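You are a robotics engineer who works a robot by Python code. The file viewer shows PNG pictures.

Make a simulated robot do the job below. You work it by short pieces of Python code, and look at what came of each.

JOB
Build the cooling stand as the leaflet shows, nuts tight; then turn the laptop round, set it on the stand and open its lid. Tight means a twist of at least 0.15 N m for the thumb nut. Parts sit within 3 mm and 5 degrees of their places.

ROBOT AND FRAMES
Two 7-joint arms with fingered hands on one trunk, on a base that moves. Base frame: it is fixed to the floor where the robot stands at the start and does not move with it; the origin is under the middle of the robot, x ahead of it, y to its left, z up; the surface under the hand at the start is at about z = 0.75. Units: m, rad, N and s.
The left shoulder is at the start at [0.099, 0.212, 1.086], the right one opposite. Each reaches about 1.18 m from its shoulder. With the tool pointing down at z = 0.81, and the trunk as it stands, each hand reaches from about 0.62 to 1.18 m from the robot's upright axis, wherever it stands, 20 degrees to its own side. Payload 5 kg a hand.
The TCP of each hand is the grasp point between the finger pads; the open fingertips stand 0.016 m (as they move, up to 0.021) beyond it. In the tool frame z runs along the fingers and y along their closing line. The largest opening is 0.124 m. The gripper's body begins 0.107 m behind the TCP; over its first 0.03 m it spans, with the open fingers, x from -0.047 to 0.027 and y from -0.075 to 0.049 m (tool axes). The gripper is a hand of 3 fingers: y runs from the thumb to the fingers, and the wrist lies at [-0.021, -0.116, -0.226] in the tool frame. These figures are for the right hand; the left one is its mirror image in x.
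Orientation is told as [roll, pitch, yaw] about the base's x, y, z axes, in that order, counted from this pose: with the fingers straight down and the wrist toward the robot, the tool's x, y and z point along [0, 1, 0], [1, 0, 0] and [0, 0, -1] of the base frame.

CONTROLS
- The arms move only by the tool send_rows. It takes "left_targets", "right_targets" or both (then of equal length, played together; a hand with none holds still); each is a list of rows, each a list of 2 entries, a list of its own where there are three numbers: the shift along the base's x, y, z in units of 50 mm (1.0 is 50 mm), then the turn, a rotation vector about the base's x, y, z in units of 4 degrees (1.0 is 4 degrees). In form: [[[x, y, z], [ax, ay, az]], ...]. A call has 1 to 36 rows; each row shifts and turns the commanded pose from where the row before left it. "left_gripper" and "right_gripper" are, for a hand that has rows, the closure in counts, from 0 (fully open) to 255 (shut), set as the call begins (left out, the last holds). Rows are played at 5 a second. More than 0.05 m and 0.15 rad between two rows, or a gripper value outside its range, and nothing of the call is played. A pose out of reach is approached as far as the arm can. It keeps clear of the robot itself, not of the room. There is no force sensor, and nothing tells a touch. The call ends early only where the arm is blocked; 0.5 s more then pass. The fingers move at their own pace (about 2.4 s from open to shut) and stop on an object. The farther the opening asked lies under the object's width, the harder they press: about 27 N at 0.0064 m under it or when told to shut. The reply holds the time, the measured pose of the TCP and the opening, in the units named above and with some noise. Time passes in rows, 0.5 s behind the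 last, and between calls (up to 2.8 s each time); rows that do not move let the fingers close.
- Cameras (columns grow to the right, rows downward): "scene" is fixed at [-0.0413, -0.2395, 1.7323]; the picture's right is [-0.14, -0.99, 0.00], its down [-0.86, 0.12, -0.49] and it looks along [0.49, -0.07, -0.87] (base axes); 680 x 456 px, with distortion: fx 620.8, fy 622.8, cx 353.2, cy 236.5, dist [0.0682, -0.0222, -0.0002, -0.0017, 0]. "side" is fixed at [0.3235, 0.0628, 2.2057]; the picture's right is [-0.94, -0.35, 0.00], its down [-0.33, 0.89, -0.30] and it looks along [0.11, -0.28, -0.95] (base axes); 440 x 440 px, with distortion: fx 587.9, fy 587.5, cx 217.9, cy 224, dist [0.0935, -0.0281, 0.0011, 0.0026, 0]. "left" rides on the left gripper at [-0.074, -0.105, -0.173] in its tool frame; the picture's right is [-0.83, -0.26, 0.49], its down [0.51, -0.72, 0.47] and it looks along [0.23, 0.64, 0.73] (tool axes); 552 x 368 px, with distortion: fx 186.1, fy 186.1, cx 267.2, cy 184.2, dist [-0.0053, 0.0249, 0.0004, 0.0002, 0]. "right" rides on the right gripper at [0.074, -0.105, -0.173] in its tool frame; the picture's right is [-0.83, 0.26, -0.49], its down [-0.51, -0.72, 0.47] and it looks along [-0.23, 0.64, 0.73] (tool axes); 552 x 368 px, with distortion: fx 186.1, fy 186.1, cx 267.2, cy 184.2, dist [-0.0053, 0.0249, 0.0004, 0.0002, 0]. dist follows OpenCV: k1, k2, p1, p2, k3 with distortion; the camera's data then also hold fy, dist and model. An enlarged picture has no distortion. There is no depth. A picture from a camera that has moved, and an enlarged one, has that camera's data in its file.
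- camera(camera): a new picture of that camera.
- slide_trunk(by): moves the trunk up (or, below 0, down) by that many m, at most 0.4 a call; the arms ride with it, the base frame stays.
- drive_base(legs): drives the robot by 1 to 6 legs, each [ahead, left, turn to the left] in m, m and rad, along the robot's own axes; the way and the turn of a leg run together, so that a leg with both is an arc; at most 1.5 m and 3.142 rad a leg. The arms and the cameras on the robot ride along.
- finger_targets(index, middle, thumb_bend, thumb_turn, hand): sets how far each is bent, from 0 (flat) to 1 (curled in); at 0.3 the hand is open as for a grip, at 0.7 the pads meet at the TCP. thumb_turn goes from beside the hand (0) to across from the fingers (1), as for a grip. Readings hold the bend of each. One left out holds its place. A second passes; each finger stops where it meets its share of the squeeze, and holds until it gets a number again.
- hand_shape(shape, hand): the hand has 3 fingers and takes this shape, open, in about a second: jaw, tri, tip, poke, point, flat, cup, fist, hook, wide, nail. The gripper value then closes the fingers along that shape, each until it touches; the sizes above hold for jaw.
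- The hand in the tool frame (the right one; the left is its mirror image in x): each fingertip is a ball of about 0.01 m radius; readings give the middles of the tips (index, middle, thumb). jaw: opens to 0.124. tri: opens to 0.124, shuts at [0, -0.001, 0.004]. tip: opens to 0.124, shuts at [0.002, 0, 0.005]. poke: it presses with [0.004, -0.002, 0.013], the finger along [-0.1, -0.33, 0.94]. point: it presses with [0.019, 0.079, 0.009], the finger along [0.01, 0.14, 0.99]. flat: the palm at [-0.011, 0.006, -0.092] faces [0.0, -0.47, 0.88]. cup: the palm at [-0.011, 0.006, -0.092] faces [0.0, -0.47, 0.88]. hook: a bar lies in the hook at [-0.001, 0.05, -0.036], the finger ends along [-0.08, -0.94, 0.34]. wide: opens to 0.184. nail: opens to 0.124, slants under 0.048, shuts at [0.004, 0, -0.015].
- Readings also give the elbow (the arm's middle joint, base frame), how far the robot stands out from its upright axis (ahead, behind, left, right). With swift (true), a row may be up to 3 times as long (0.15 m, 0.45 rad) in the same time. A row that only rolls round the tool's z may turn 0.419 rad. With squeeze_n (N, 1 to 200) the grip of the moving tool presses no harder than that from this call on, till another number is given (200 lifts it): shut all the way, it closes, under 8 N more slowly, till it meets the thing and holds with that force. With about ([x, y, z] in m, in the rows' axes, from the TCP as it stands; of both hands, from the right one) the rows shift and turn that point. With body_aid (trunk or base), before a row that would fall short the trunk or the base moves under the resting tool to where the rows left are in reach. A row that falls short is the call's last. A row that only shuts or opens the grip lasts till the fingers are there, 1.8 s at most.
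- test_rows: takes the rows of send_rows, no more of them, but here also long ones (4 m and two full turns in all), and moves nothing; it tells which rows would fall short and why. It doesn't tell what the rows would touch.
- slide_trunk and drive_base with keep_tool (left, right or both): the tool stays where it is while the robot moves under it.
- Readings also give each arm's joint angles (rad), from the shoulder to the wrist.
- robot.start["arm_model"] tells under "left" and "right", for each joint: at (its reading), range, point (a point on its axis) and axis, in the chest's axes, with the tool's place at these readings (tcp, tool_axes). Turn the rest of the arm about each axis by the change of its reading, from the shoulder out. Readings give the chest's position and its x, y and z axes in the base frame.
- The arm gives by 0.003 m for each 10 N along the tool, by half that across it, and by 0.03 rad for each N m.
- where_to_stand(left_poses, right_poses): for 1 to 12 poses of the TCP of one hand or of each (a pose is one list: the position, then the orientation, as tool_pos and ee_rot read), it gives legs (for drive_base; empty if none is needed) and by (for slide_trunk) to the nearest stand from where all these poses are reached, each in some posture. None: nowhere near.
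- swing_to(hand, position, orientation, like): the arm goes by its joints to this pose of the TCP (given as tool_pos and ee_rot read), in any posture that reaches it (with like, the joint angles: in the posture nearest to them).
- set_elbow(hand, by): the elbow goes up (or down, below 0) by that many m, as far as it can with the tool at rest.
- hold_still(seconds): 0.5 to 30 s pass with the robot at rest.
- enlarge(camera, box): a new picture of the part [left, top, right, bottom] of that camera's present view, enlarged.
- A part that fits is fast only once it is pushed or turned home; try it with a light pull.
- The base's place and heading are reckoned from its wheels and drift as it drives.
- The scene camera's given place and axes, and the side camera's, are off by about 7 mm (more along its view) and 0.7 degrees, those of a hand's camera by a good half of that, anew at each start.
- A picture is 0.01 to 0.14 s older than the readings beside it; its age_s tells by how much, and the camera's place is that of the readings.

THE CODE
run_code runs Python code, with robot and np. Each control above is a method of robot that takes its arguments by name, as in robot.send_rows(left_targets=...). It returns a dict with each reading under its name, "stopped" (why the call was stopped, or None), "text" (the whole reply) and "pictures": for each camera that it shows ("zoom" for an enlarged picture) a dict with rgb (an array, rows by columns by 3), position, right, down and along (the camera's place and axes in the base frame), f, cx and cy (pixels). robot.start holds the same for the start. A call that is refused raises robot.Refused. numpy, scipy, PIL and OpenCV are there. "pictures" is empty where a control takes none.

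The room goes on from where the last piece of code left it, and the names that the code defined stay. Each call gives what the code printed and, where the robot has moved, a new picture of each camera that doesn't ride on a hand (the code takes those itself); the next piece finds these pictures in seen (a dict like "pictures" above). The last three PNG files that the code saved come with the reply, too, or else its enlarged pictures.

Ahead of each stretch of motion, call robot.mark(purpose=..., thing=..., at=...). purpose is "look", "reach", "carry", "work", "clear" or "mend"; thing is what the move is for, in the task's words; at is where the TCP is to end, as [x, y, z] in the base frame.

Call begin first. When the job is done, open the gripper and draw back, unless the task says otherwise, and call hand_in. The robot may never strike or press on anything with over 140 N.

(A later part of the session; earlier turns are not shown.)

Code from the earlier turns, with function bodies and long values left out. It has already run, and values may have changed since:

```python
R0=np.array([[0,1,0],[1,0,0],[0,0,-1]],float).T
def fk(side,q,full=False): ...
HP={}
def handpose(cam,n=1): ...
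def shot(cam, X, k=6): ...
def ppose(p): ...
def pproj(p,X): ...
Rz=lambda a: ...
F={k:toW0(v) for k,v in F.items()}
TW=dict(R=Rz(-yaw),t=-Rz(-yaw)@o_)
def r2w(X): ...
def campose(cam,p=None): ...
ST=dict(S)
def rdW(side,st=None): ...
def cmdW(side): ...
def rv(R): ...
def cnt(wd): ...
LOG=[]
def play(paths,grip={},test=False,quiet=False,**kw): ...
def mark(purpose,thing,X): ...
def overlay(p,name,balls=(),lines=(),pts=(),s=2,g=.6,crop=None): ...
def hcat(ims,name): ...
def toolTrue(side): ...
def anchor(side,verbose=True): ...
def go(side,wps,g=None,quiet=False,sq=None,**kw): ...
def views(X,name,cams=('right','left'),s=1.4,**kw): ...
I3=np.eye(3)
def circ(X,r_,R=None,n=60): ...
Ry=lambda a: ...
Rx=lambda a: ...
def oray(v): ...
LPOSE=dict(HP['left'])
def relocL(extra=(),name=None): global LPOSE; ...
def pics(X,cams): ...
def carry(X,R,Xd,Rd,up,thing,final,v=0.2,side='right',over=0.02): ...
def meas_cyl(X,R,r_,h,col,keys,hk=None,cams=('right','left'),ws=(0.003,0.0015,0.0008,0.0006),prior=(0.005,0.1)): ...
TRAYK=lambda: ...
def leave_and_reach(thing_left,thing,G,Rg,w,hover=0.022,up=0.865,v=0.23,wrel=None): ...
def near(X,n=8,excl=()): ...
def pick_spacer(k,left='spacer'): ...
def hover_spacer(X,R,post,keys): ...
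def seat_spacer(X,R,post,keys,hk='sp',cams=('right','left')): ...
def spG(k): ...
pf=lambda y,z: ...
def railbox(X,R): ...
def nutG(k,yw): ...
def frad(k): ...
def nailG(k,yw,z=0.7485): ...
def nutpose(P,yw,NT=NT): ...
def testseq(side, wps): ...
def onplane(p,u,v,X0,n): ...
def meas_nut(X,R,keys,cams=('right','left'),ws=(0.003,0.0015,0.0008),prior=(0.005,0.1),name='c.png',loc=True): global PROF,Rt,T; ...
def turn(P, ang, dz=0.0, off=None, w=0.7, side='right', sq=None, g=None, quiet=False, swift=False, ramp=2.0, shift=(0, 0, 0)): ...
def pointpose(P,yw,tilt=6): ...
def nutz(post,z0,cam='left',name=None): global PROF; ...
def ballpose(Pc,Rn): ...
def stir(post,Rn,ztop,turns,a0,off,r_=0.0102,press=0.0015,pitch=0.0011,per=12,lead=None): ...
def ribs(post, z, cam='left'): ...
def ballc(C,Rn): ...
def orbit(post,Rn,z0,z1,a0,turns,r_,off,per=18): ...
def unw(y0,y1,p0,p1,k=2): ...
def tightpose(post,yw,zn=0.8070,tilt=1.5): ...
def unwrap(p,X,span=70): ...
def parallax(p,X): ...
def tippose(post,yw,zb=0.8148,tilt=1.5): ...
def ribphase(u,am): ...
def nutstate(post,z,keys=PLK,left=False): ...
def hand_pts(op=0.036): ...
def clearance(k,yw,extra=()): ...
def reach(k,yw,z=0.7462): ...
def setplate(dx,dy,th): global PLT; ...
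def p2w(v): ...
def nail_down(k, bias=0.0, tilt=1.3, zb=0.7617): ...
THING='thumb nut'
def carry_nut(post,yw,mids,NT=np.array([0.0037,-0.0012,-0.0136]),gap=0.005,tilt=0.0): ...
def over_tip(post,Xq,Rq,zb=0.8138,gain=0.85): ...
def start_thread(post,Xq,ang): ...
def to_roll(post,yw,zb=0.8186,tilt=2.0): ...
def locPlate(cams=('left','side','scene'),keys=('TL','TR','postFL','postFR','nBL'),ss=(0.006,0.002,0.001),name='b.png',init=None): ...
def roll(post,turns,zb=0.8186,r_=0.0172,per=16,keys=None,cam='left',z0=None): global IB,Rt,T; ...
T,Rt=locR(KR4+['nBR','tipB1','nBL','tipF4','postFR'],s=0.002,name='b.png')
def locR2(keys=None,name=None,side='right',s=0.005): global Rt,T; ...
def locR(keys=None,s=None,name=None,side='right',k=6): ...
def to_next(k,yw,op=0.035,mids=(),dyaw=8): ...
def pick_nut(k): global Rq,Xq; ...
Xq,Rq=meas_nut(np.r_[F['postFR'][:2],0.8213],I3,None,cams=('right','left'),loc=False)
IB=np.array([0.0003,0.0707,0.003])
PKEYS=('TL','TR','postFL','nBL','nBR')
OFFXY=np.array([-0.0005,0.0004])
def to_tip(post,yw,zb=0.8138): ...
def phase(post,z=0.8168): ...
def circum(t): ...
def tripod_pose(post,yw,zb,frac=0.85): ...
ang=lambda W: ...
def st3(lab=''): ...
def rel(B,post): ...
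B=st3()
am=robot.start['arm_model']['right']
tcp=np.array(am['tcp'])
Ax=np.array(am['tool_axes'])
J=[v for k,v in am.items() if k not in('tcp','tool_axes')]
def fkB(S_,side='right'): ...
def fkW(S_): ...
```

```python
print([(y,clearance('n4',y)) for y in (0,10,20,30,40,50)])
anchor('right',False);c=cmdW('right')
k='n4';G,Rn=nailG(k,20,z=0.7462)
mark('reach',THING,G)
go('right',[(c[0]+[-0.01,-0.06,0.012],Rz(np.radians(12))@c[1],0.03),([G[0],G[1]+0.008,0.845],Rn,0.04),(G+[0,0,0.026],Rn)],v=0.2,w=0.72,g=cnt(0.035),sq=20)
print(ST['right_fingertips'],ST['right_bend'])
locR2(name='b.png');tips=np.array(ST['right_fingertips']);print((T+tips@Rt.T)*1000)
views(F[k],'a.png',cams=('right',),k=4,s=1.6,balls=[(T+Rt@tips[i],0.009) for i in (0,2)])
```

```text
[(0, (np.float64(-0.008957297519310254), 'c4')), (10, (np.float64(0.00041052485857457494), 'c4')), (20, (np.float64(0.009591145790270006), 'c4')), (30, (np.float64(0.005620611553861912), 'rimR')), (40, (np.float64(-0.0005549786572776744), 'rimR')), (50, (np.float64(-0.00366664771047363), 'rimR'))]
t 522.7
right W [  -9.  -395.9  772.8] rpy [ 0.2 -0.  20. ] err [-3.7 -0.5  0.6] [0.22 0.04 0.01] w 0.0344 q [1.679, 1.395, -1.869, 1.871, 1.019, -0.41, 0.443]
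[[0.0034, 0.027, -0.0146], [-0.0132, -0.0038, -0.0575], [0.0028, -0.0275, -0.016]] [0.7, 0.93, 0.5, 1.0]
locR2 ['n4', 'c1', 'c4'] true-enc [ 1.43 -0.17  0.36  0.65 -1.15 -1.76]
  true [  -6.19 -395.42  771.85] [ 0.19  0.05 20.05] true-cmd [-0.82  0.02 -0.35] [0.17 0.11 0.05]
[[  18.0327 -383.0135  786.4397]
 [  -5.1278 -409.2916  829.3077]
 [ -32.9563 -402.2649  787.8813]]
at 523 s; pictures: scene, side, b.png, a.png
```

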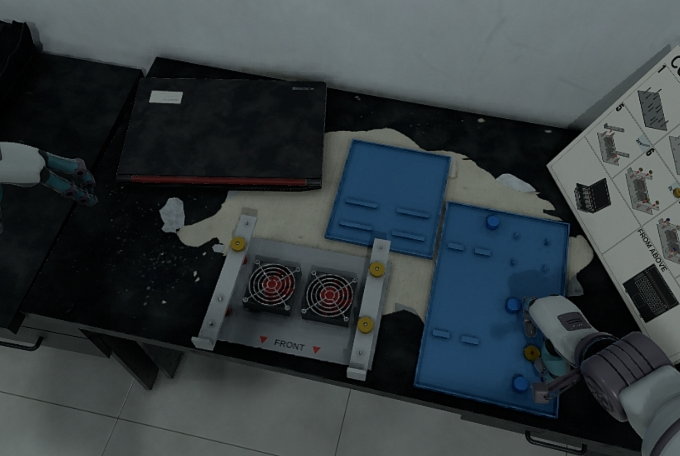

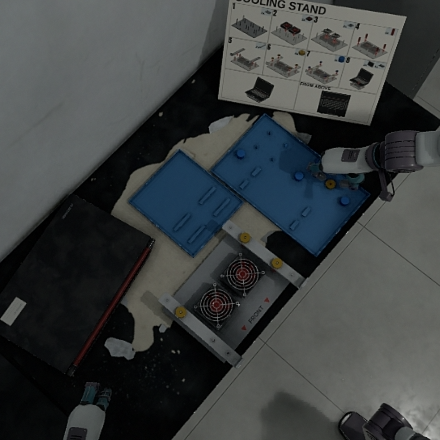

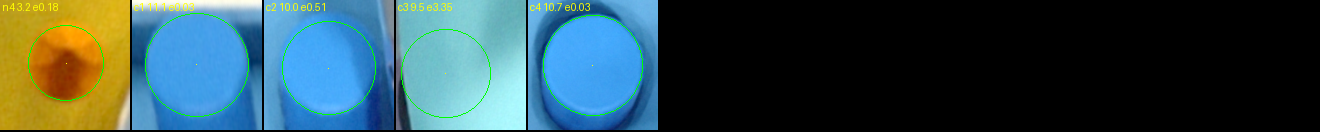

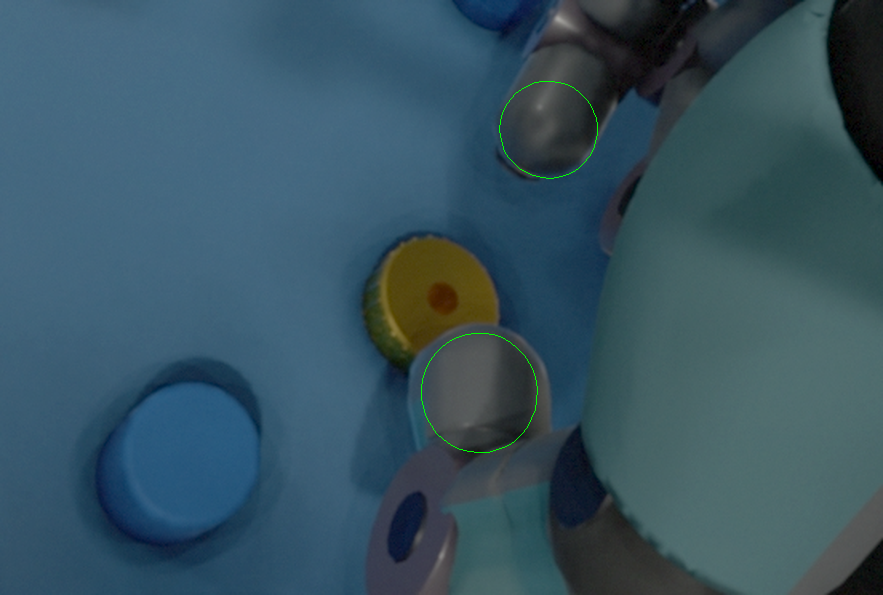

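```python
pick_nut('n4')
```

```text
locR2 ['n4', 'c1', 'c4'] true-enc [ 0.52 -0.26 -0.79  0.55 -0.9  -1.16]
  true [  -4.68 -395.1   746.18] [ 0.17 -0.99 20.07] true-cmd [0.56 0.79 0.39] [0.05 0.34 0.02]
[[  19.2876 -382.7666  761.2578]
 [  -4.5972 -409.2996  803.5678]
 [ -31.7112 -402.0407  761.7099]]
t 525.7
right W [  -6.5 -395.   747.7] rpy [ 0.1 -1.  20.1] err [-1.2  0.9  1.9] [0.   0.31 0.02] w 0.0165 q [1.621, 1.37, -1.859, 1.836, 0.929, -0.354, 0.518]
[[0.0049, 0.0165, -0.0136], [-0.013, -0.0034, -0.067], [0.0029, -0.0208, -0.0167]] [0.73, 0.99, 0.5, 1.0]
locR2 ['c1', 'c2', 'c4'] true-enc [ 0.64 -0.29 -1.07  0.63 -1.64 -1.15]
  true [  -4.44 -395.34  746.56] [ 0.11 -1.09 20.06] true-cmd [0.81 0.55 0.77] [0.03 0.24 0.02]
[[   9.1458 -385.1903  760.4796]
 [  -4.3189 -409.2769  813.4562]
 [ -25.2516 -399.8878  762.8664]]
cyl top [  -7.69 -393.04  760.13] bottom [  -7.52 -393.06  750.13] tilt [-0.07 -0.96] n [28] med 0.05 dr -0.02 sd [0.3  0.15 0.3 ] [1.43 1.36]
cyl top [  -7.8  -393.12  760.11] bottom [  -7.52 -393.05  750.11] tilt [ 0.39 -1.59] n [26] med 0.06 dr -0.02 sd [0.25 0.08 0.29] [1.06 0.94]
holes 1 in tool [  3.27  -2.14 -13.59]
at 526 s; pictures: scene, side, c.png
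```

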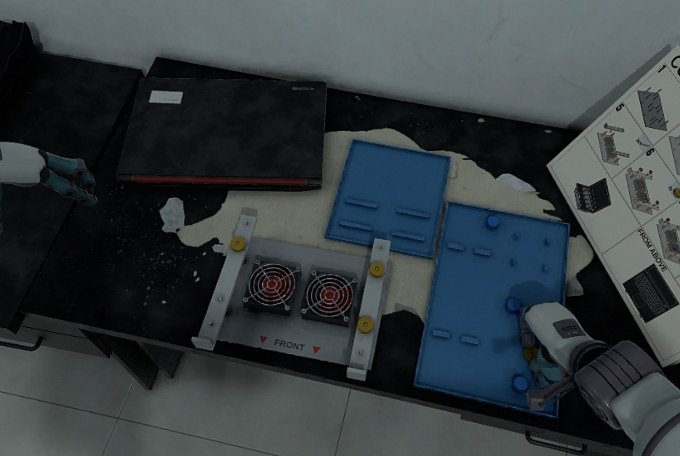

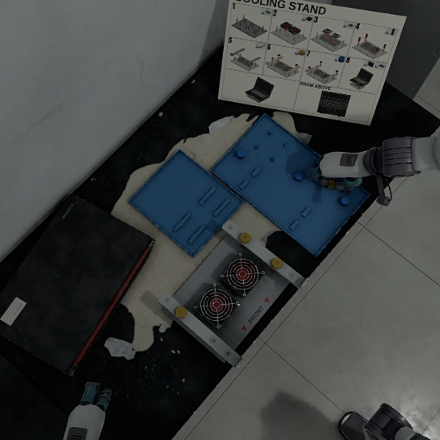

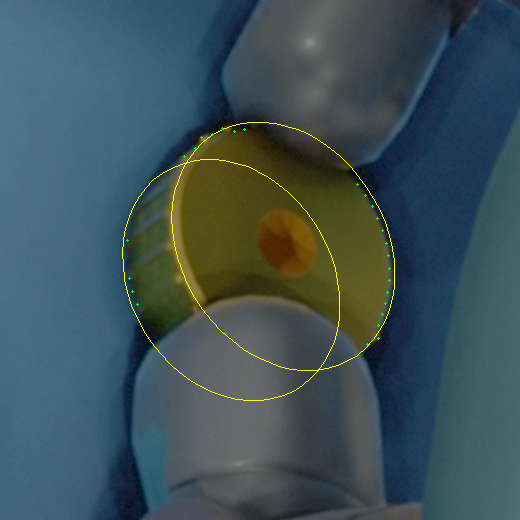

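```python
NT=Rt.T@(Xq-T)
Tn,Rn=carry_nut('postFL',30,[(np.array([-0.02,-0.26,0.853]),Rz(np.radians(23))@Ry(np.radians(-1.3))@R0,0.05)],NT=NT,tilt=1.3)
relocL();locPlate(name=None,keys=[k for k in PKEYS if k!='postFL']);locR2()
Xq,Rq=meas_nut(T+Rt@NT,I3,None,loc=False)
print(F['postFL']*1000)
```

```text
t 530.4
right W [-44.9 116.5 819. ] rpy [-0.1 -1.1 30. ] err [ 0.2 -0.2  1.1] [-0.21  0.09  0.04] w 0.0153 q [1.583, 0.597, -1.714, 2.11, 0.48, -1.148, 1.222]
[[0.0064, 0.0165, -0.0139], [-0.0131, -0.0034, -0.0688], [0.0031, -0.0218, -0.0164]] [0.73, 1.0, 0.5, 1.0]
left [-0.19 -0.4  -1.07 -0.03  0.54 -0.06] {'b1': 0.02, 'b2': 0.01, 'b3': 0.08, 'b4': 0.1, 'b6': 0.02}
plate [ 4.16 -0.56] deg 1.44 inliers [('le', 'nBL', 0.22), ('si', 'TL', 0.03), ('si', 'nBL', 0.05), ('si', 'nBR', 0.23), ('sc', 'nBL', 0.08)]
locR2 ['c1', 'postBR', 'tipB2', 'tipB3', 'tipB4', 'tipF2', 'tipF3', 'b1', 'b2', 'b3', 'b4', 'b5', 'b6', 'TL', 'nBR'] true-enc [ 0.53 -1.48  0.52  0.89  1.41 -2.06]
  true [-45.13 115.71 818.58] [-0.15 -0.94 30.09] true-cmd [ 0.02 -1.    0.77] [-0.31  0.23  0.09]
cyl top [-48.68 117.55 830.89] bottom [-48.74 117.54 820.89] tilt [-0.05  0.33] n [42, 50] med 0.08 dr 0.08 sd [0.08 0.1  0.07] [0.59 0.59]
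cyl top [-48.76 117.57 830.9 ] bottom [-48.74 117.55 820.9 ] tilt [-0.12 -0.12] n [40, 50] med 0.06 dr 0.07 sd [0.05 0.06 0.05] [0.51 0.49]
holes 2 in tool [  3.4   -2.   -12.36]
[-48.8362 118.1554 816.3377]
at 530 s; pictures: scene, side, c.png
```

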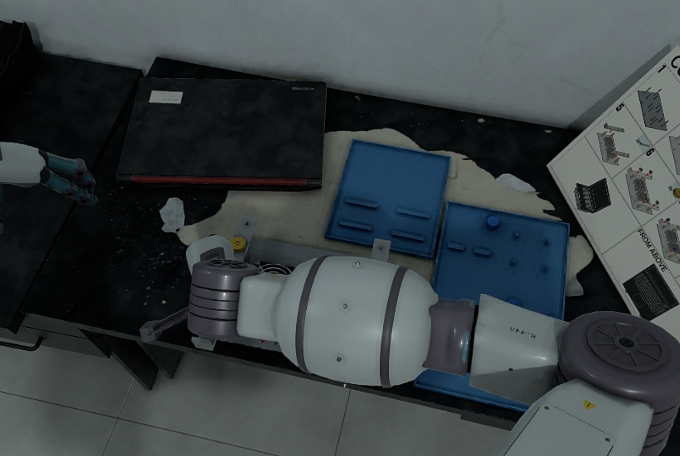

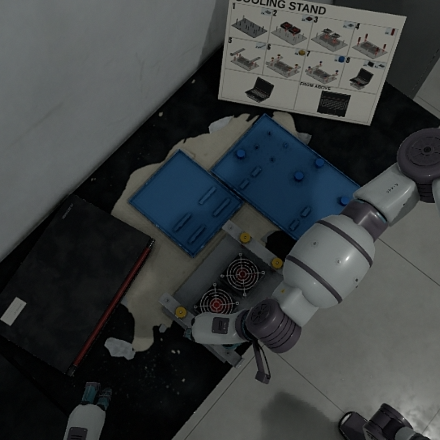

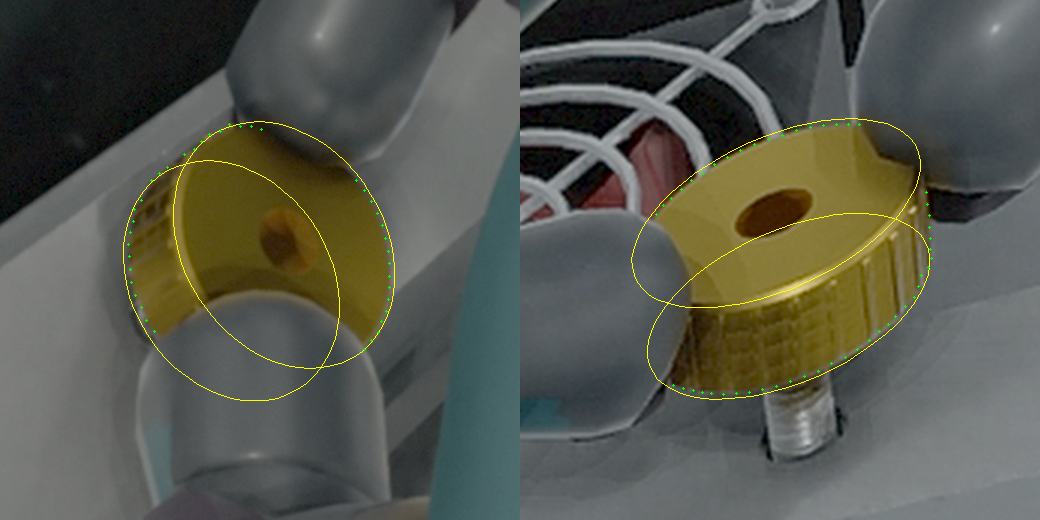

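```python
F['postFL'][:2]=[-0.04887,0.11822]
NT=Rt.T@(Xq-T)
over_tip('postFL',Xq,Rq)
relocL();locR2()
Xq,Rq=meas_nut(T+Rt@NT,I3,None,loc=False)
```

```text
t 531.3
right W [-46.1 117.2 812.5] rpy [ 0.4 -1.2 30.1] err [-0.9 -0.   1.8] [0.14 0.18 0.11] w 0.0153 q [1.569, 0.597, -1.714, 2.101, 0.466, -1.134, 1.225]
left [ 0.13  0.12 -0.    0.04 -0.03  0.14] {'b1': 0.02, 'b2': 0.02, 'b3': 0.04, 'b4': 0.08, 'b6': 0.06}
locR2 ['c1', 'postBR', 'tipB2', 'tipB3', 'tipB4', 'tipF1', 'tipF2', 'tipF3', 'b1', 'b2', 'b3', 'b4', 'b5', 'b6', 'TL', 'nBR'] true-enc [ 1.61  0.45  0.24 -1.1   0.87  0.26]
  true [-45.27 117.31 811.94] [ 0.32 -1.07 30.07] true-cmd [-0.    0.02  1.24] [0.04 0.24 0.08]
cyl top [-48.76 118.98 824.24] bottom [-48.67 118.83 814.24] tilt [-0.84 -0.53] n [43, 50] med 0.07 dr 0.05 sd [0.09 0.09 0.07] [0.59 0.68]
cyl top [-48.87 119.03 824.24] bottom [-48.68 118.85 814.24] tilt [-1.04 -1.09] n [40, 50] med 0.07 dr 0.03 sd [0.07 0.06 0.05] [0.49 0.6 ]
holes 2 in tool [  3.36  -2.02 -12.32]
at 531 s; pictures: scene, side, c.png
```

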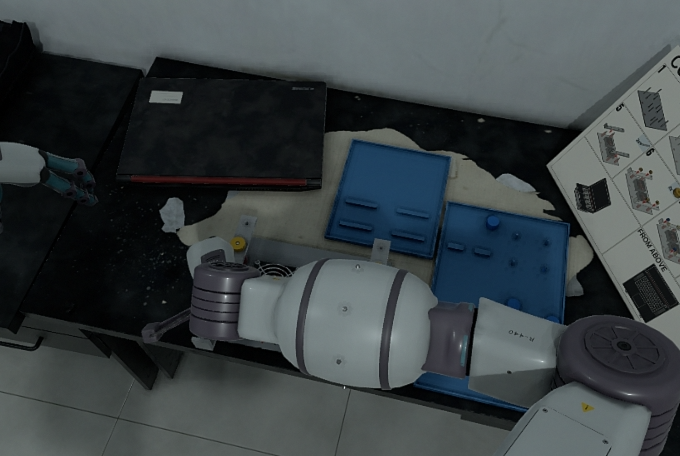

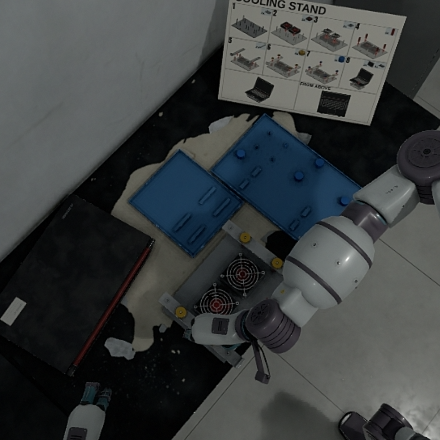

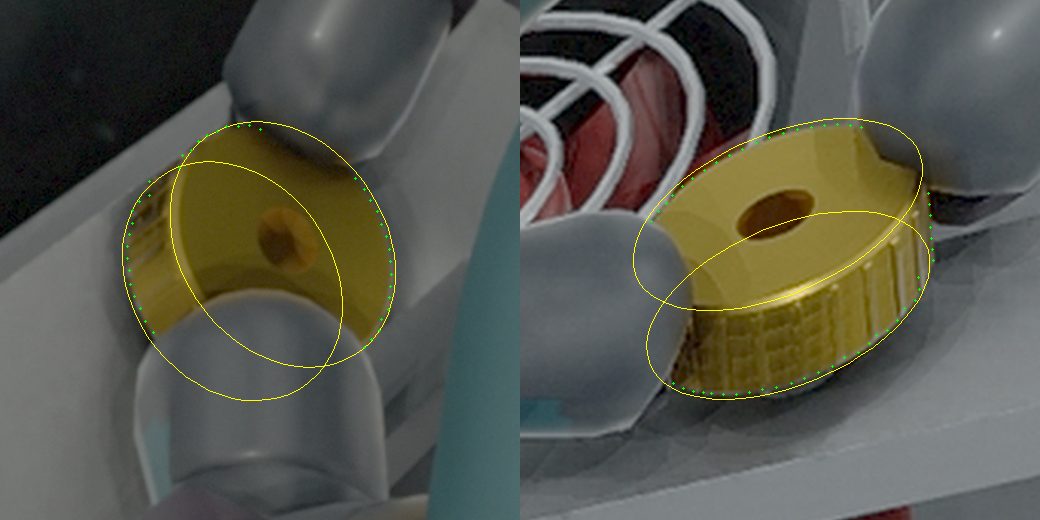

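```python
start_thread('postFL',Xq,-60)
relocL();locR2()
Xq,Rq=meas_nut(np.r_[F['postFL'][:2],0.8213],I3,None,loc=False)
```

```text
t 534.1
right W [-50.4 113.7 811.1] rpy [  0.3  -0.8 -29.6] err [-2.1 -0.6  4.8] [0.36 0.32 0.4 ] w 0.0151 q [1.37, 0.353, -1.529, 2.005, 0.389, -1.963, 1.99]
[[0.0052, 0.0163, -0.0143], [-0.0131, -0.0034, -0.0688], [0.0031, -0.0218, -0.0164]] [0.73, 1.0, 0.5, 1.0]
left [-0.04  0.01 -0.01 -0.02  0.09  0.  ] {'b1': 0.02, 'b2': 0.02, 'b3': 0.05, 'b4': 0.08, 'b6': 0.05}
locR2 ['c1', 'c3', 'postBL', 'tipB1', 'tipB2', 'tipF1', 'b1', 'b2', 'b3', 'b4', 'b5', 'b6', 'nBL'] true-enc [ 0.86  0.9   0.2   0.04 -0.08 -0.98]
  true [-48.19 114.65 809.99] [  0.23  -0.85 -29.67] true-cmd [0.08 0.26 3.69] [0.26 0.32 0.34]
cyl top [-48.82 118.63 821.45] bottom [-48.86 118.64 811.45] tilt [0.05 0.23] n [42, 47] med 0.06 dr 0.05 sd [0.1  0.14 0.12] [0.66 0.84]
cyl top [-48.81 118.59 821.41] bottom [-48.8  118.59 811.41] tilt [ 0.02 -0.05] n [39, 45] med 0.07 dr 0.06 sd [0.06 0.15 0.11] [0.63 0.69]
holes 1 in tool [  3.16  -2.32 -11.45]
at 534 s; pictures: scene, side, c.png
```

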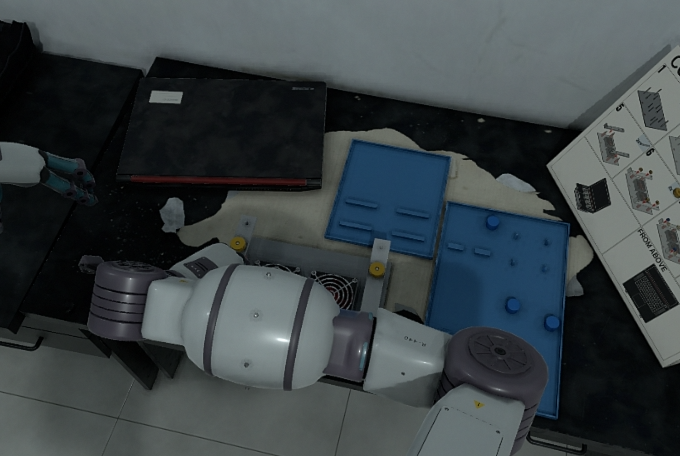

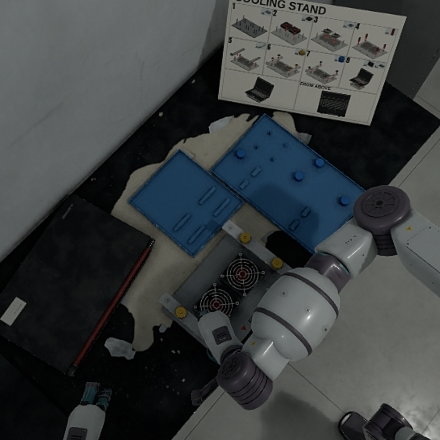

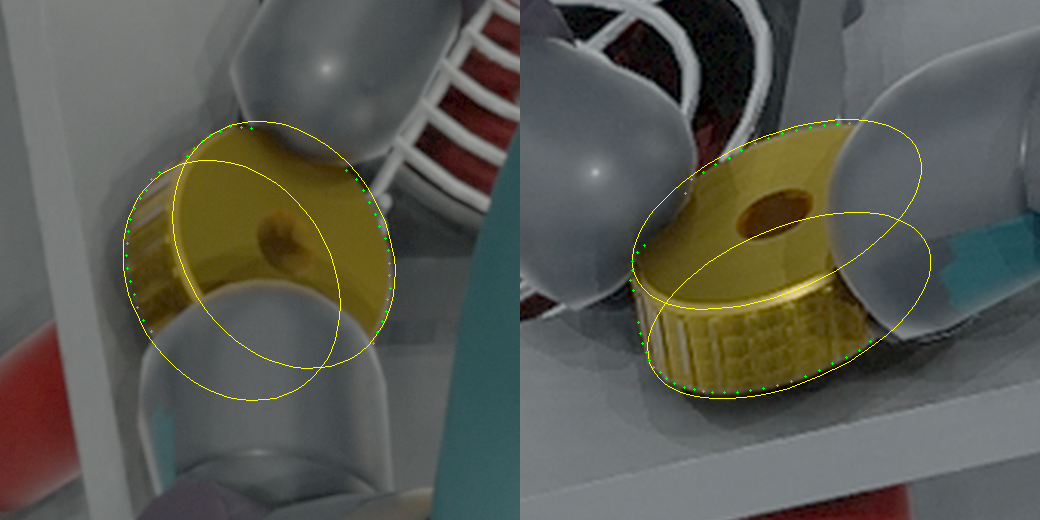

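```python
Rp,a=to_roll('postFL',50)
relocL();locPlate(name=None,keys=[k for k in PKEYS if k!='postFL']);locR2()
tips=np.array(ST['right_fingertips']);B=T+tips@Rt.T;print((B*1000).round(1));print(IB,OFFXY,F['postFL'])
Xq,Rq=meas_nut(np.r_[F['postFL'][:2],0.8213],I3,None,loc=False)
```

```text
Traceback (most recent call last):
  File "code209", line 2, in <module>
    Rp,a=to_roll('postFL',50)
         ~~~~~~~^^^^^^^^^^^^^
  File "code146", line 12, in to_roll
    go('right',[(S+[0,0,0.022],Rp,0.008),(S+[0,0,0.002],Rp)],g=0,n=10)
    ~~^^^^^^^^^^^^^^^^^^^^^^^^^^^^^^^^^^^^^^^^^^^^^^^^^^^^^^^^^^^^^^^^
  File "code30", line 9, in go
    return play({side:plan(side,wps,**kw)},grip={} if g is None else {side:g},quiet=quiet,**k)
  File "code23", line 61, in play
    r=upd(robot.send_rows(**args));CMD.update(new);C=dict(CMD);LOG.append((dict(CMD),dict(ST)))
          ~~~~~~~~~~~~~~~^^^^^^^^
Refused: row 3 steps farther than a row can; nothing moved
at 537 s; pictures: scene, side
```

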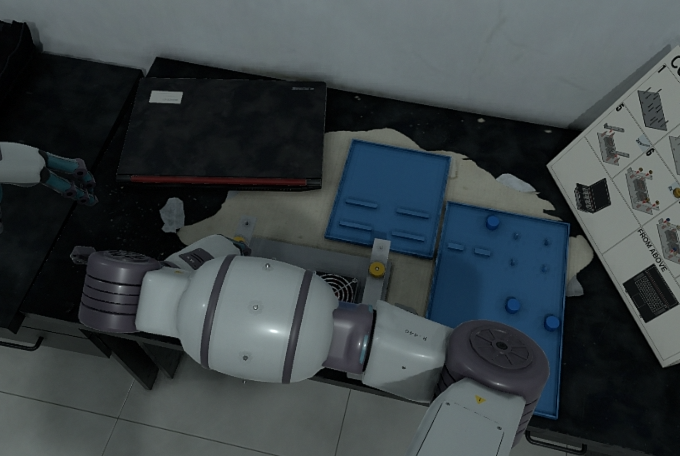

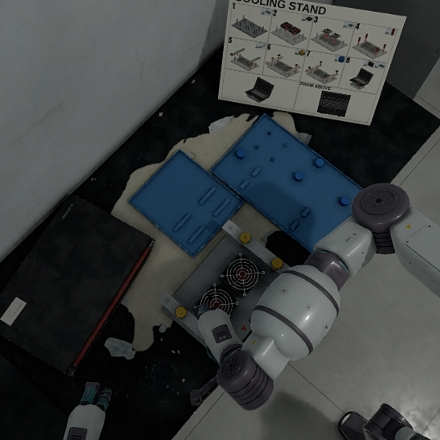

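```python
post='postFL';yw=50;Rp=Rz(np.radians(yw))@Ry(np.radians(-2))@R0;a=np.radians(yw)
S=ballc(np.r_[F[post][:2],0.8186]+0.0265*np.array([np.cos(a),np.sin(a),0]),Rp)
c=cmdW('right');print(c[0]*1000,S*1000)
mark('reach',THING,S)
go('right',[(c[0]+[-0.003,-0.003,0.017],Rz(np.radians(28))@c[1],0.012),(S+[0,0,0.028],Rp,0.012),(S+[0,0,0.002],Rp)],g=0,w=0.72,v=0.12)
relocL();locPlate(name=None,keys=[k for k in PKEYS if k!='postFL']);locR2()
tips=np.array(ST['right_fingertips']);B=T+tips@Rt.T;print((B*1000).round(1),tips);print(IB,OFFXY,F['postFL'])
Xq,Rq=meas_nut(np.r_[F['postFL'][:2],0.8213],I3,None,loc=False)
```

```text
[-48.1935 114.6483 837.9863] [-77.091   84.1208 819.1308]
t 539.6
right W [-78.3  83.  821.2] rpy [ 0.  -2.2 50. ] err [-1.2 -1.1  0.1] [ 0.18 -0.14 -0.02] w 0.124 q [1.611, 0.737, -1.756, 2.168, 0.59, -0.866, 0.866]
left [ 0.08  0.01  0.18 -0.14 -0.17 -0.01] {'b1': 0.01, 'b2': 0.01, 'b3': 0.03, 'b4': 0.06, 'b6': 0.06}
plate [ 4.05 -0.52] deg 1.39 inliers [('le', 'TR', 0.43), ('le', 'nBL', 0.27), ('si', 'TR', 0.01), ('si', 'nBL', 0.04), ('si', 'nBR', 0.13), ('sc', 'TR', 0.36), ('sc', 'nBL', 0.09), ('sc', 'nBR', 0.07)]
locR2 ['tipB2', 'tipB3', 'tipB4', 'tipF2', 'tipF3', 'b1', 'b2', 'b4', 'b5', 'b6', 'TR'] true-enc [ 0.56 -0.19 -0.49  0.98  0.37 -0.85]
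  true [-77.34  83.37 819.49] [ 0.12 -2.34 49.85] true-cmd [-0.25 -0.75 -1.64] [ 0.33 -0.13 -0.14]
[[ -31.7  137.7  818.9]
 [ -72.3   69.6  875.8]
 [-123.7   29.1  815.6]] [[ 0.0001  0.0709  0.0035]
 [-0.0126 -0.005  -0.0566]
 [ 0.0004 -0.0715  0.001 ]]
[0.0003 0.0707 0.003 ] [-0.0005  0.0004] [-0.0488  0.1182  0.8163]
cyl top [-48.81 118.23 821.16] bottom [-48.81 118.19 811.16] tilt [-0.18  0.03] n [70, 52] med 0.09 dr 0.06 sd [0.07 0.06 0.04] [0.44 0.55]
cyl top [-48.77 118.18 821.14] bottom [-48.81 118.18 811.14] tilt [-0.04  0.21] n [68, 52] med 0.07 dr 0.08 sd [0.04 0.06 0.04] [0.4  0.42]
holes 2 in tool [ 0.6  45.06  0.19]
at 540 s; pictures: scene, side, c.png
```

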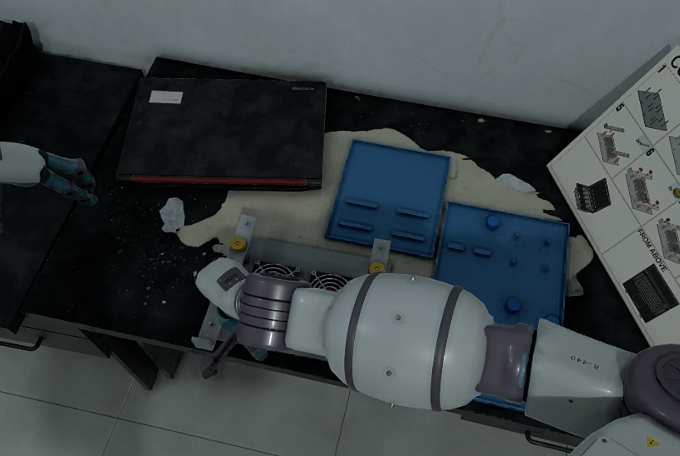

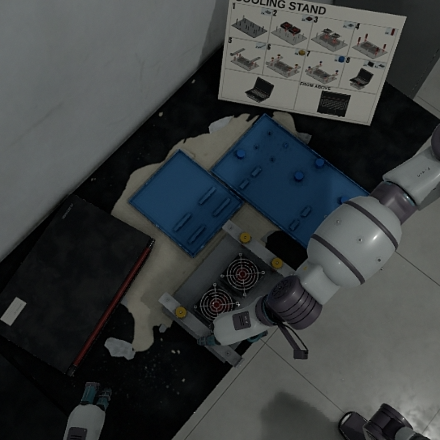

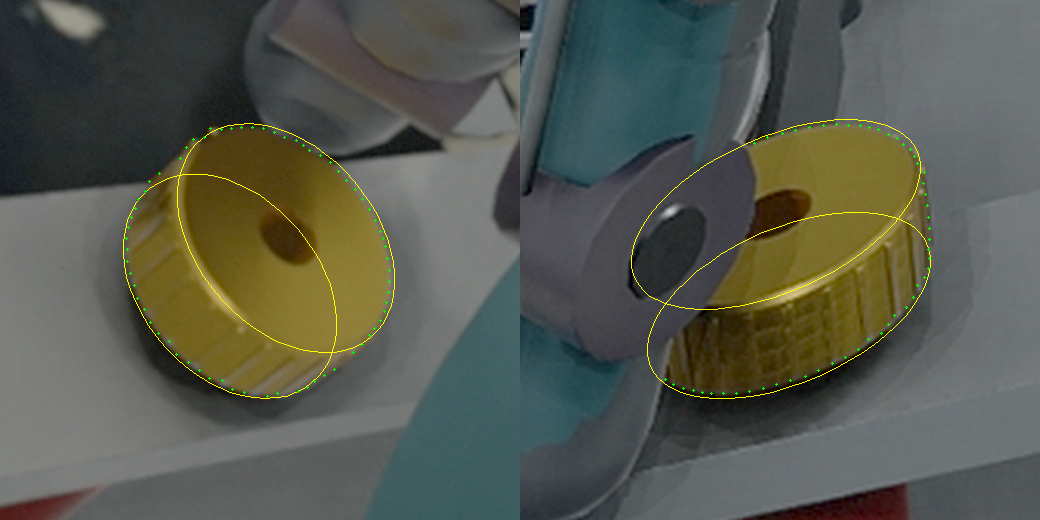

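```python
OFFXY[:]=[0,-0.0002]
PK2=[k for k in PKEYS if k!='postFL'];PKEYS_OLD=list(PKEYS);PKEYS=PK2
z=roll('postFL',5,z0=0.8185,zb=0.8186,cam='right')
```

```text
left [-0.08  0.01 -0.03 -0.    0.07 -0.11] {'b1': 0.02, 'b2': 0.02, 'b3': 0.01, 'b4': 0.08, 'b6': 0.05}
plate [ 4.02 -0.53] deg 1.38 inliers [('le', 'nBL', 0.3), ('si', 'TR', 0.0), ('si', 'nBL', 0.05), ('si', 'nBR', 0.1), ('sc', 'nBL', 0.1), ('sc', 'nBR', 0.11)]
locR2 ['postBR', 'postFL', 'tipB2', 'tipB3', 'tipB4', 'tipF2', 'tipF3', 'tipF4', 'b1', 'b2', 'b4', 'b5', 'b6', 'TR', 'nBR'] true-enc [ 1.   -0.25 -0.11  2.07 -1.28 -0.93]
  true [-82.72  76.67 819.07] [ 0.18 -2.36 49.89] true-cmd [-0.   -0.26 -1.7 ] [ 0.39 -0.09 -0.1 ]
ball [-34.5 132.9 820.8] post [-48.9 118.2 816.3] [-0.0007  0.0741  0.0013] [0.28, 0.93, 0.3, 0.97]
cyl top [-48.86 118.23 818.18] bottom [-48.86 118.23 808.18] tilt [-0.01  0.  ] n [68] med 0.06 dr 0.02 sd [0.03 0.03 0.06] [0.06 0.06]
at 557 s; pictures: scene, side, c.png
```

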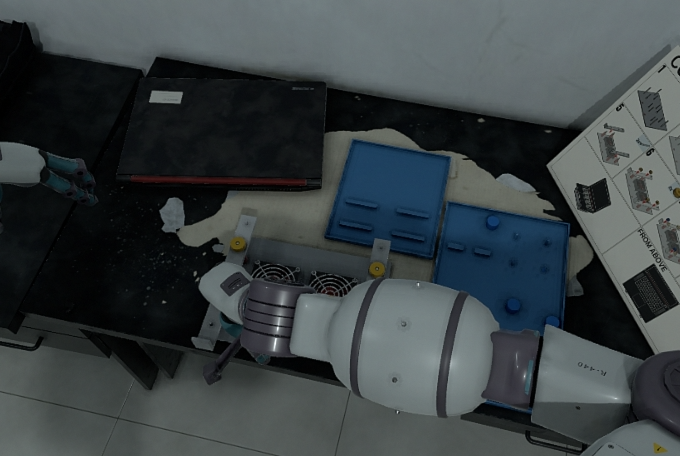

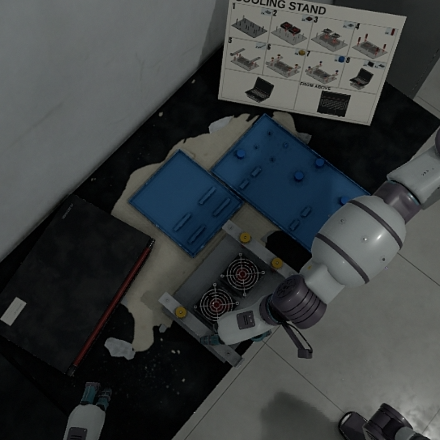

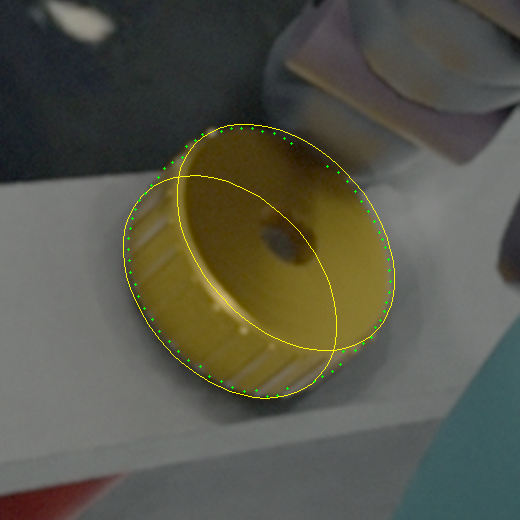

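```python
z=roll('postFL',3,z0=0.8168,zb=0.8178,cam='right')
X=np.r_[F['postFL'][:2],0.8167];p=shot('right',X-[0,0,0.004],6)
zh,zt=parallax(p,X);print('hole %.2f tip %.2f above %.2f'%(zh*1000,zt*1000,(zh-zt)*1000))
im=phase('postFL');im.save('a.png')
```

```text
left [-0.04  0.62 -0.02  0.11  0.03  0.07] {'b1': 0.01, 'b2': 0.02, 'b3': 0.02, 'b4': 0.07, 'b6': 0.05}
plate [ 3.97 -0.5 ] deg 1.39 inliers [('le', 'TR', 0.35), ('le', 'nBL', 0.27), ('si', 'TL', 0.0), ('si', 'TR', 0.0), ('si', 'nBL', 0.05), ('si', 'nBR', 0.05), ('sc', 'nBL', 0.04), ('sc', 'nBR', 0.07)]
locR2 ['postBR', 'postFL', 'tipB1', 'tipB2', 'tipB3', 'tipB4', 'tipF2', 'tipF3', 'tipF4', 'b1', 'b2', 'b4', 'b5', 'b6', 'TR', 'nBL', 'nBR'] true-enc [-0.04  0.05 -0.94  1.72 -0.03  0.05]
  true [-82.18  77.79 819.07] [ 0.17 -2.48 50.03] true-cmd [-0.13  1.49 -0.97] [ 0.47 -0.18  0.03]
ball [-36.4 132.6 819.4] post [-48.9 118.3 816.3] [0.0001 0.0714 0.0028] [0.29, 0.93, 0.3, 0.97]
cyl top [-48.93 118.26 817.1 ] bottom [-48.93 118.26 807.1 ] tilt [-0. -0.] n [59] med 0.07 dr -0.02 sd [0.03 0.03 0.07] [0.06 0.06]
hole 816.92 tip 816.33 above 0.58
rib phase 13.8 az -153.3
at 568 s; pictures: scene, side, c.png, b.png, a.png
```

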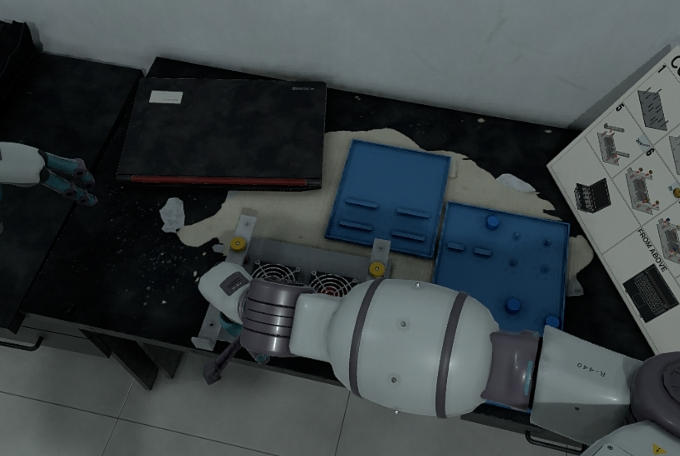

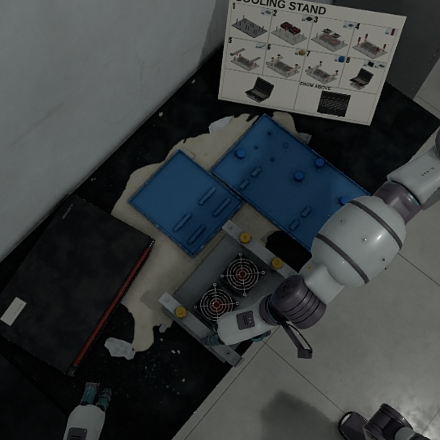

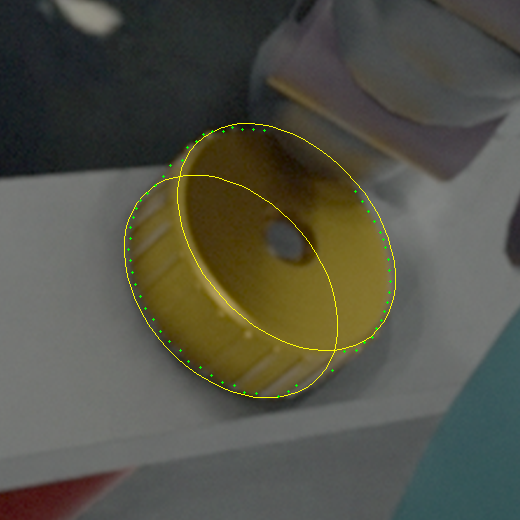

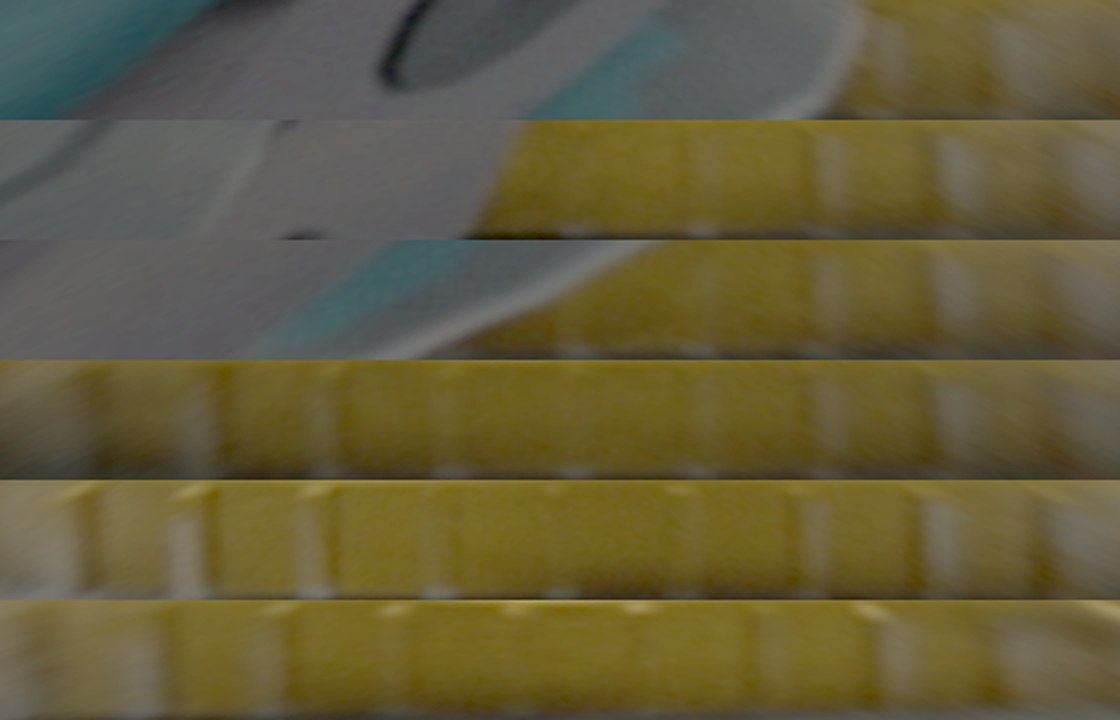

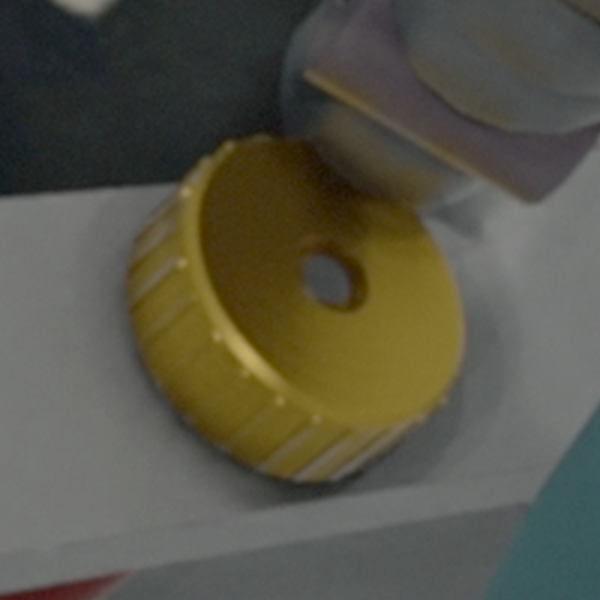

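```python
def edge_pose(post,Rn,az,r_,h,tipI):
    return np.r_[F[post][:2],0.8168]+[r_*np.cos(az),r_*np.sin(az),h]-Rn@tipI
def st1(post):
    locR2();tips=np.array(ST['right_fingertips']);B=T+Rt@tips[0];c=cmdW('right')
    Bc=c[0]+c[1]@IB;d=B-np.r_[F[post][:2],0.8168];az=np.arctan2(d[1],d[0]);u=np.array([np.cos(az),np.sin(az),0]);t=np.array([np.sin(az),-np.cos(az),0])
    e=T-c[0]+(Rt-c[1])@IB
    print('ball r %.1f az %.1f h %.1f'%(np.hypot(d[0],d[1])*1000,np.degrees(az),d[2]*1000),'arm give: radial %.1f, against the turn %.1f, up %.1f'%(e@u*1000,-e@t*1000,e[2]*1000),'finger',((tips[0]-IB)*1000).round(1),ST['right_bend'])
    X=np.r_[F[post][:2],0.8167];p=shot('right',X-[0,0,0.004],6)
    zh,zt=parallax(p,X);print('hole %.2f tip %.2f above %.2f'%(zh*1000,zt*1000,(zh-zt)*1000))
    im=phase(post);im.save('a.png');return az
c=cmdW('right');az=np.radians(50);off=np.array([0,0.0003,-0.001])
Pe=lambda r_,h:(edge_pose('postFL',c[1],az,r_,h,IB)-off,c[1])
mark('work',THING,Pe(0.0148,0.008)[0])
play({'right':[Pe(0.019,0.007),Pe(0.0175,0.0115),Pe(0.0148,0.012),Pe(0.0142,0.009),Pe(0.0142,0.004),Pe(0.0142,-0.002),Pe(0.0142,-0.006)]},grip={'right':0},squeeze_n=200)
az=st1('postFL')
```

```text
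t 569.9
right W [-85.2  76.4 814.2] rpy [ 0.2 -3.3 49.9] err [-0.1  2.   1.9] [ 1.13 -0.7  -0.06] w 0.124 q [1.592, 0.764, -1.758, 2.189, 0.548, -0.848, 0.876]
locR2 ['postBR', 'postFL', 'tipB2', 'tipB3', 'tipB4', 'tipF1', 'tipF2', 'tipF3', 'tipF4', 'b1', 'b2', 'b4', 'b5', 'b6', 'TR', 'nBR'] true-enc [ 0.89 -0.1   1.18  2.78  0.23 -0.79]
  true [-85.26  75.96 814.1 ] [ 0.23 -3.3  49.86] true-cmd [-0.2   1.51  1.76] [ 1.14 -0.65 -0.13]
ball r 18.4 az 53.9 h -0.5 arm give: radial 1.1, against the turn 0.9, up 3.4 finger [ 0.5  3.4 -0.9] [0.28, 0.93, 0.3, 0.97]
hole 816.93 tip 816.32 above 0.61
rib phase 4.4 az -153.0
at 570 s; pictures: scene, side, b.png, a.png
```

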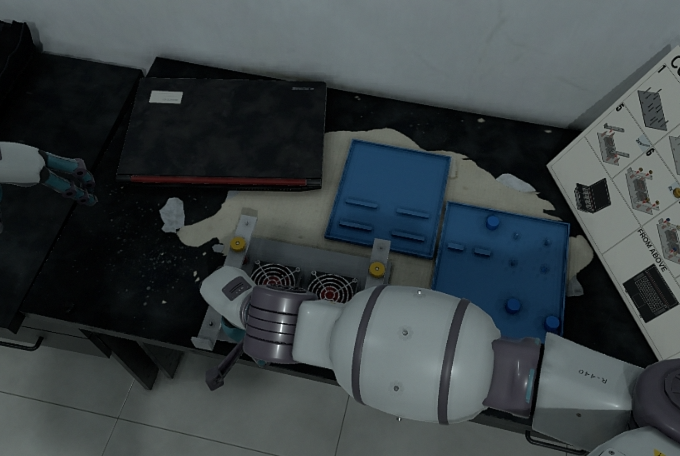

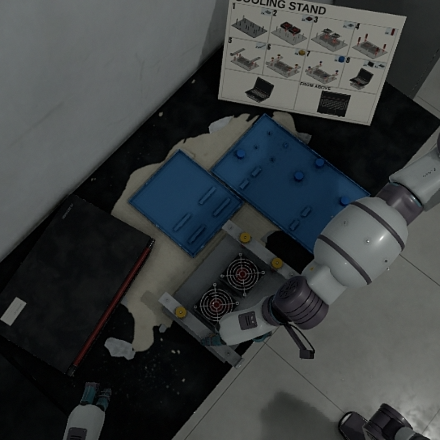

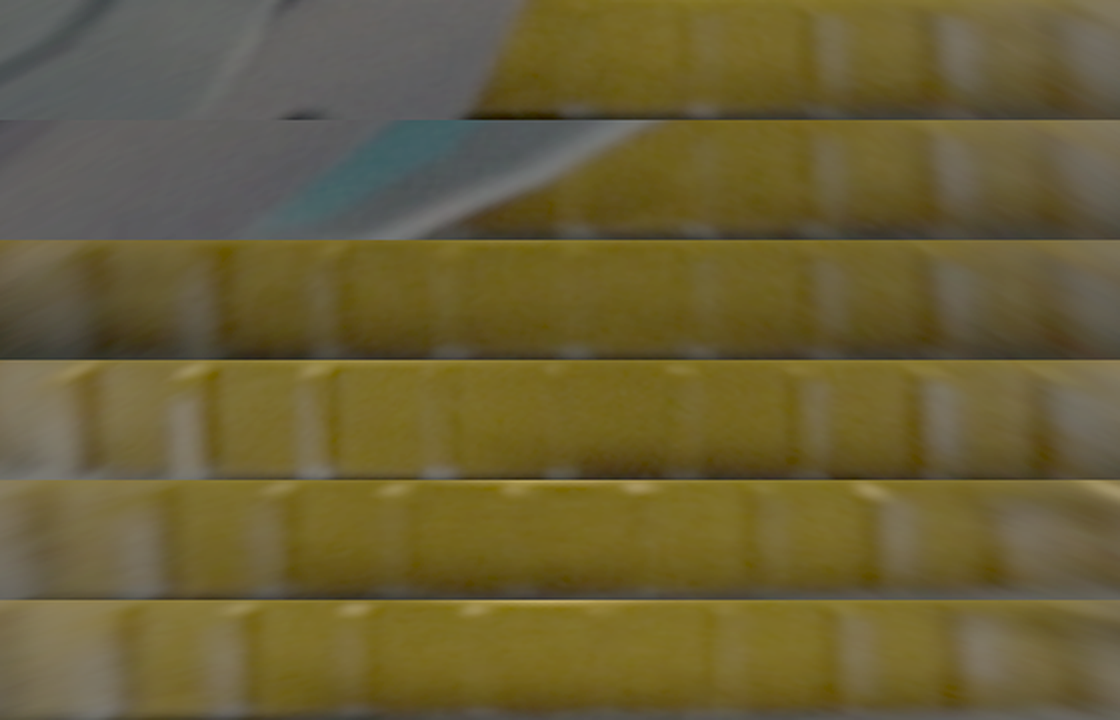

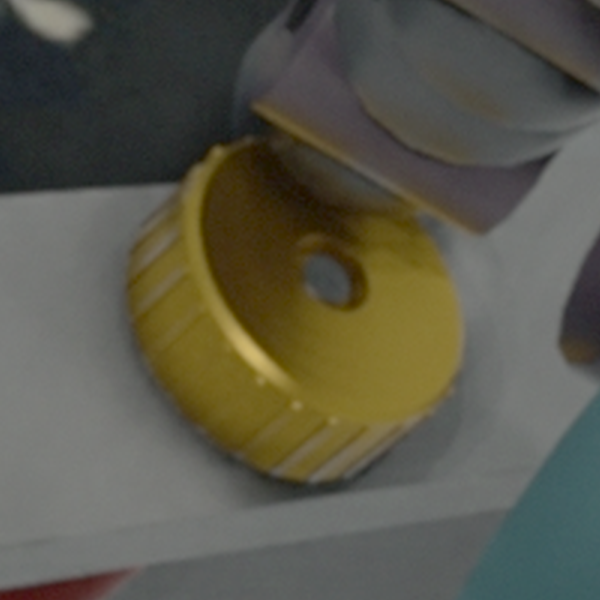

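```python
relocL();locR2();tips=np.array(ST['right_fingertips']);B=T+tips@Rt.T
ims=[]
for cam,X in (('left',B[0]),('right',B[0]),('right',B[2])):
    p=shot(cam,X,6);sc=np.linalg.norm(pproj(p,X+0.001*ppose(p)[1][:,0])-pproj(p,X))/0.001;s=280/(0.028*sc)
    Rc=ppose(p)[1]
    im=overlay(p,None,lines=[circ(X,0.009,Rc),[X,X+Rt[:,2]*0.013]],s=s,g=.5);x,y=(pproj(p,X)+.5)*s
    ims.append(im.crop((int(x-280),int(y-280),int(x+280),int(y+280))))
hcat(ims,'a.png')
handpose('left');HP['left']['Wpose']=LPOSE['Wpose']
print(np.array(ST['left_fingertips']),campose('left',HP['left'])[0])
Tl,Rl=toolTrue('left');ims=[]
for t in np.array(ST['left_fingertips']):
    X=Tl+Rl@t;p=shot('left',X,6);sc=np.linalg.norm(pproj(p,X+0.001*ppose(p)[1][:,0])-pproj(p,X))/0.001;s=280/(0.028*sc)
    im=overlay(p,None,lines=[circ(X,0.009,ppose(p)[1]),[X,X+Rl[:,2]*0.013]],s=s,g=.5);x,y=(pproj(p,X)+.5)*s
    ims.append(im.crop((int(x-280),int(y-280),int(x+280),int(y+280))))
hcat(ims,'b.png')
```

```text
left [-0.11 -0.13  0.28 -0.28  0.02 -0.03] {'b1': 0.02, 'b2': 0.0, 'b3': 0.01, 'b4': 0.07, 'b6': 0.06}
locR2 ['postBR', 'postFL', 'tipB2', 'tipB3', 'tipB4', 'tipF2', 'tipF3', 'tipF4', 'b1', 'b2', 'b4', 'b5', 'b6', 'TR', 'nBR'] true-enc [ 0.87 -0.12  1.15  2.89 -0.1  -0.65]
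  true [-85.27  75.93 814.07] [ 0.22 -3.31 49.87] true-cmd [-0.21  1.49  1.73] [ 1.15 -0.67 -0.12]
[[-0.0089  0.0715  0.0035]
 [ 0.0158  0.072   0.0042]
 [-0.0003 -0.0725  0.002 ]] [-0.1173  0.4595  1.0565]
at 570 s; pictures: a.png, b.png
```

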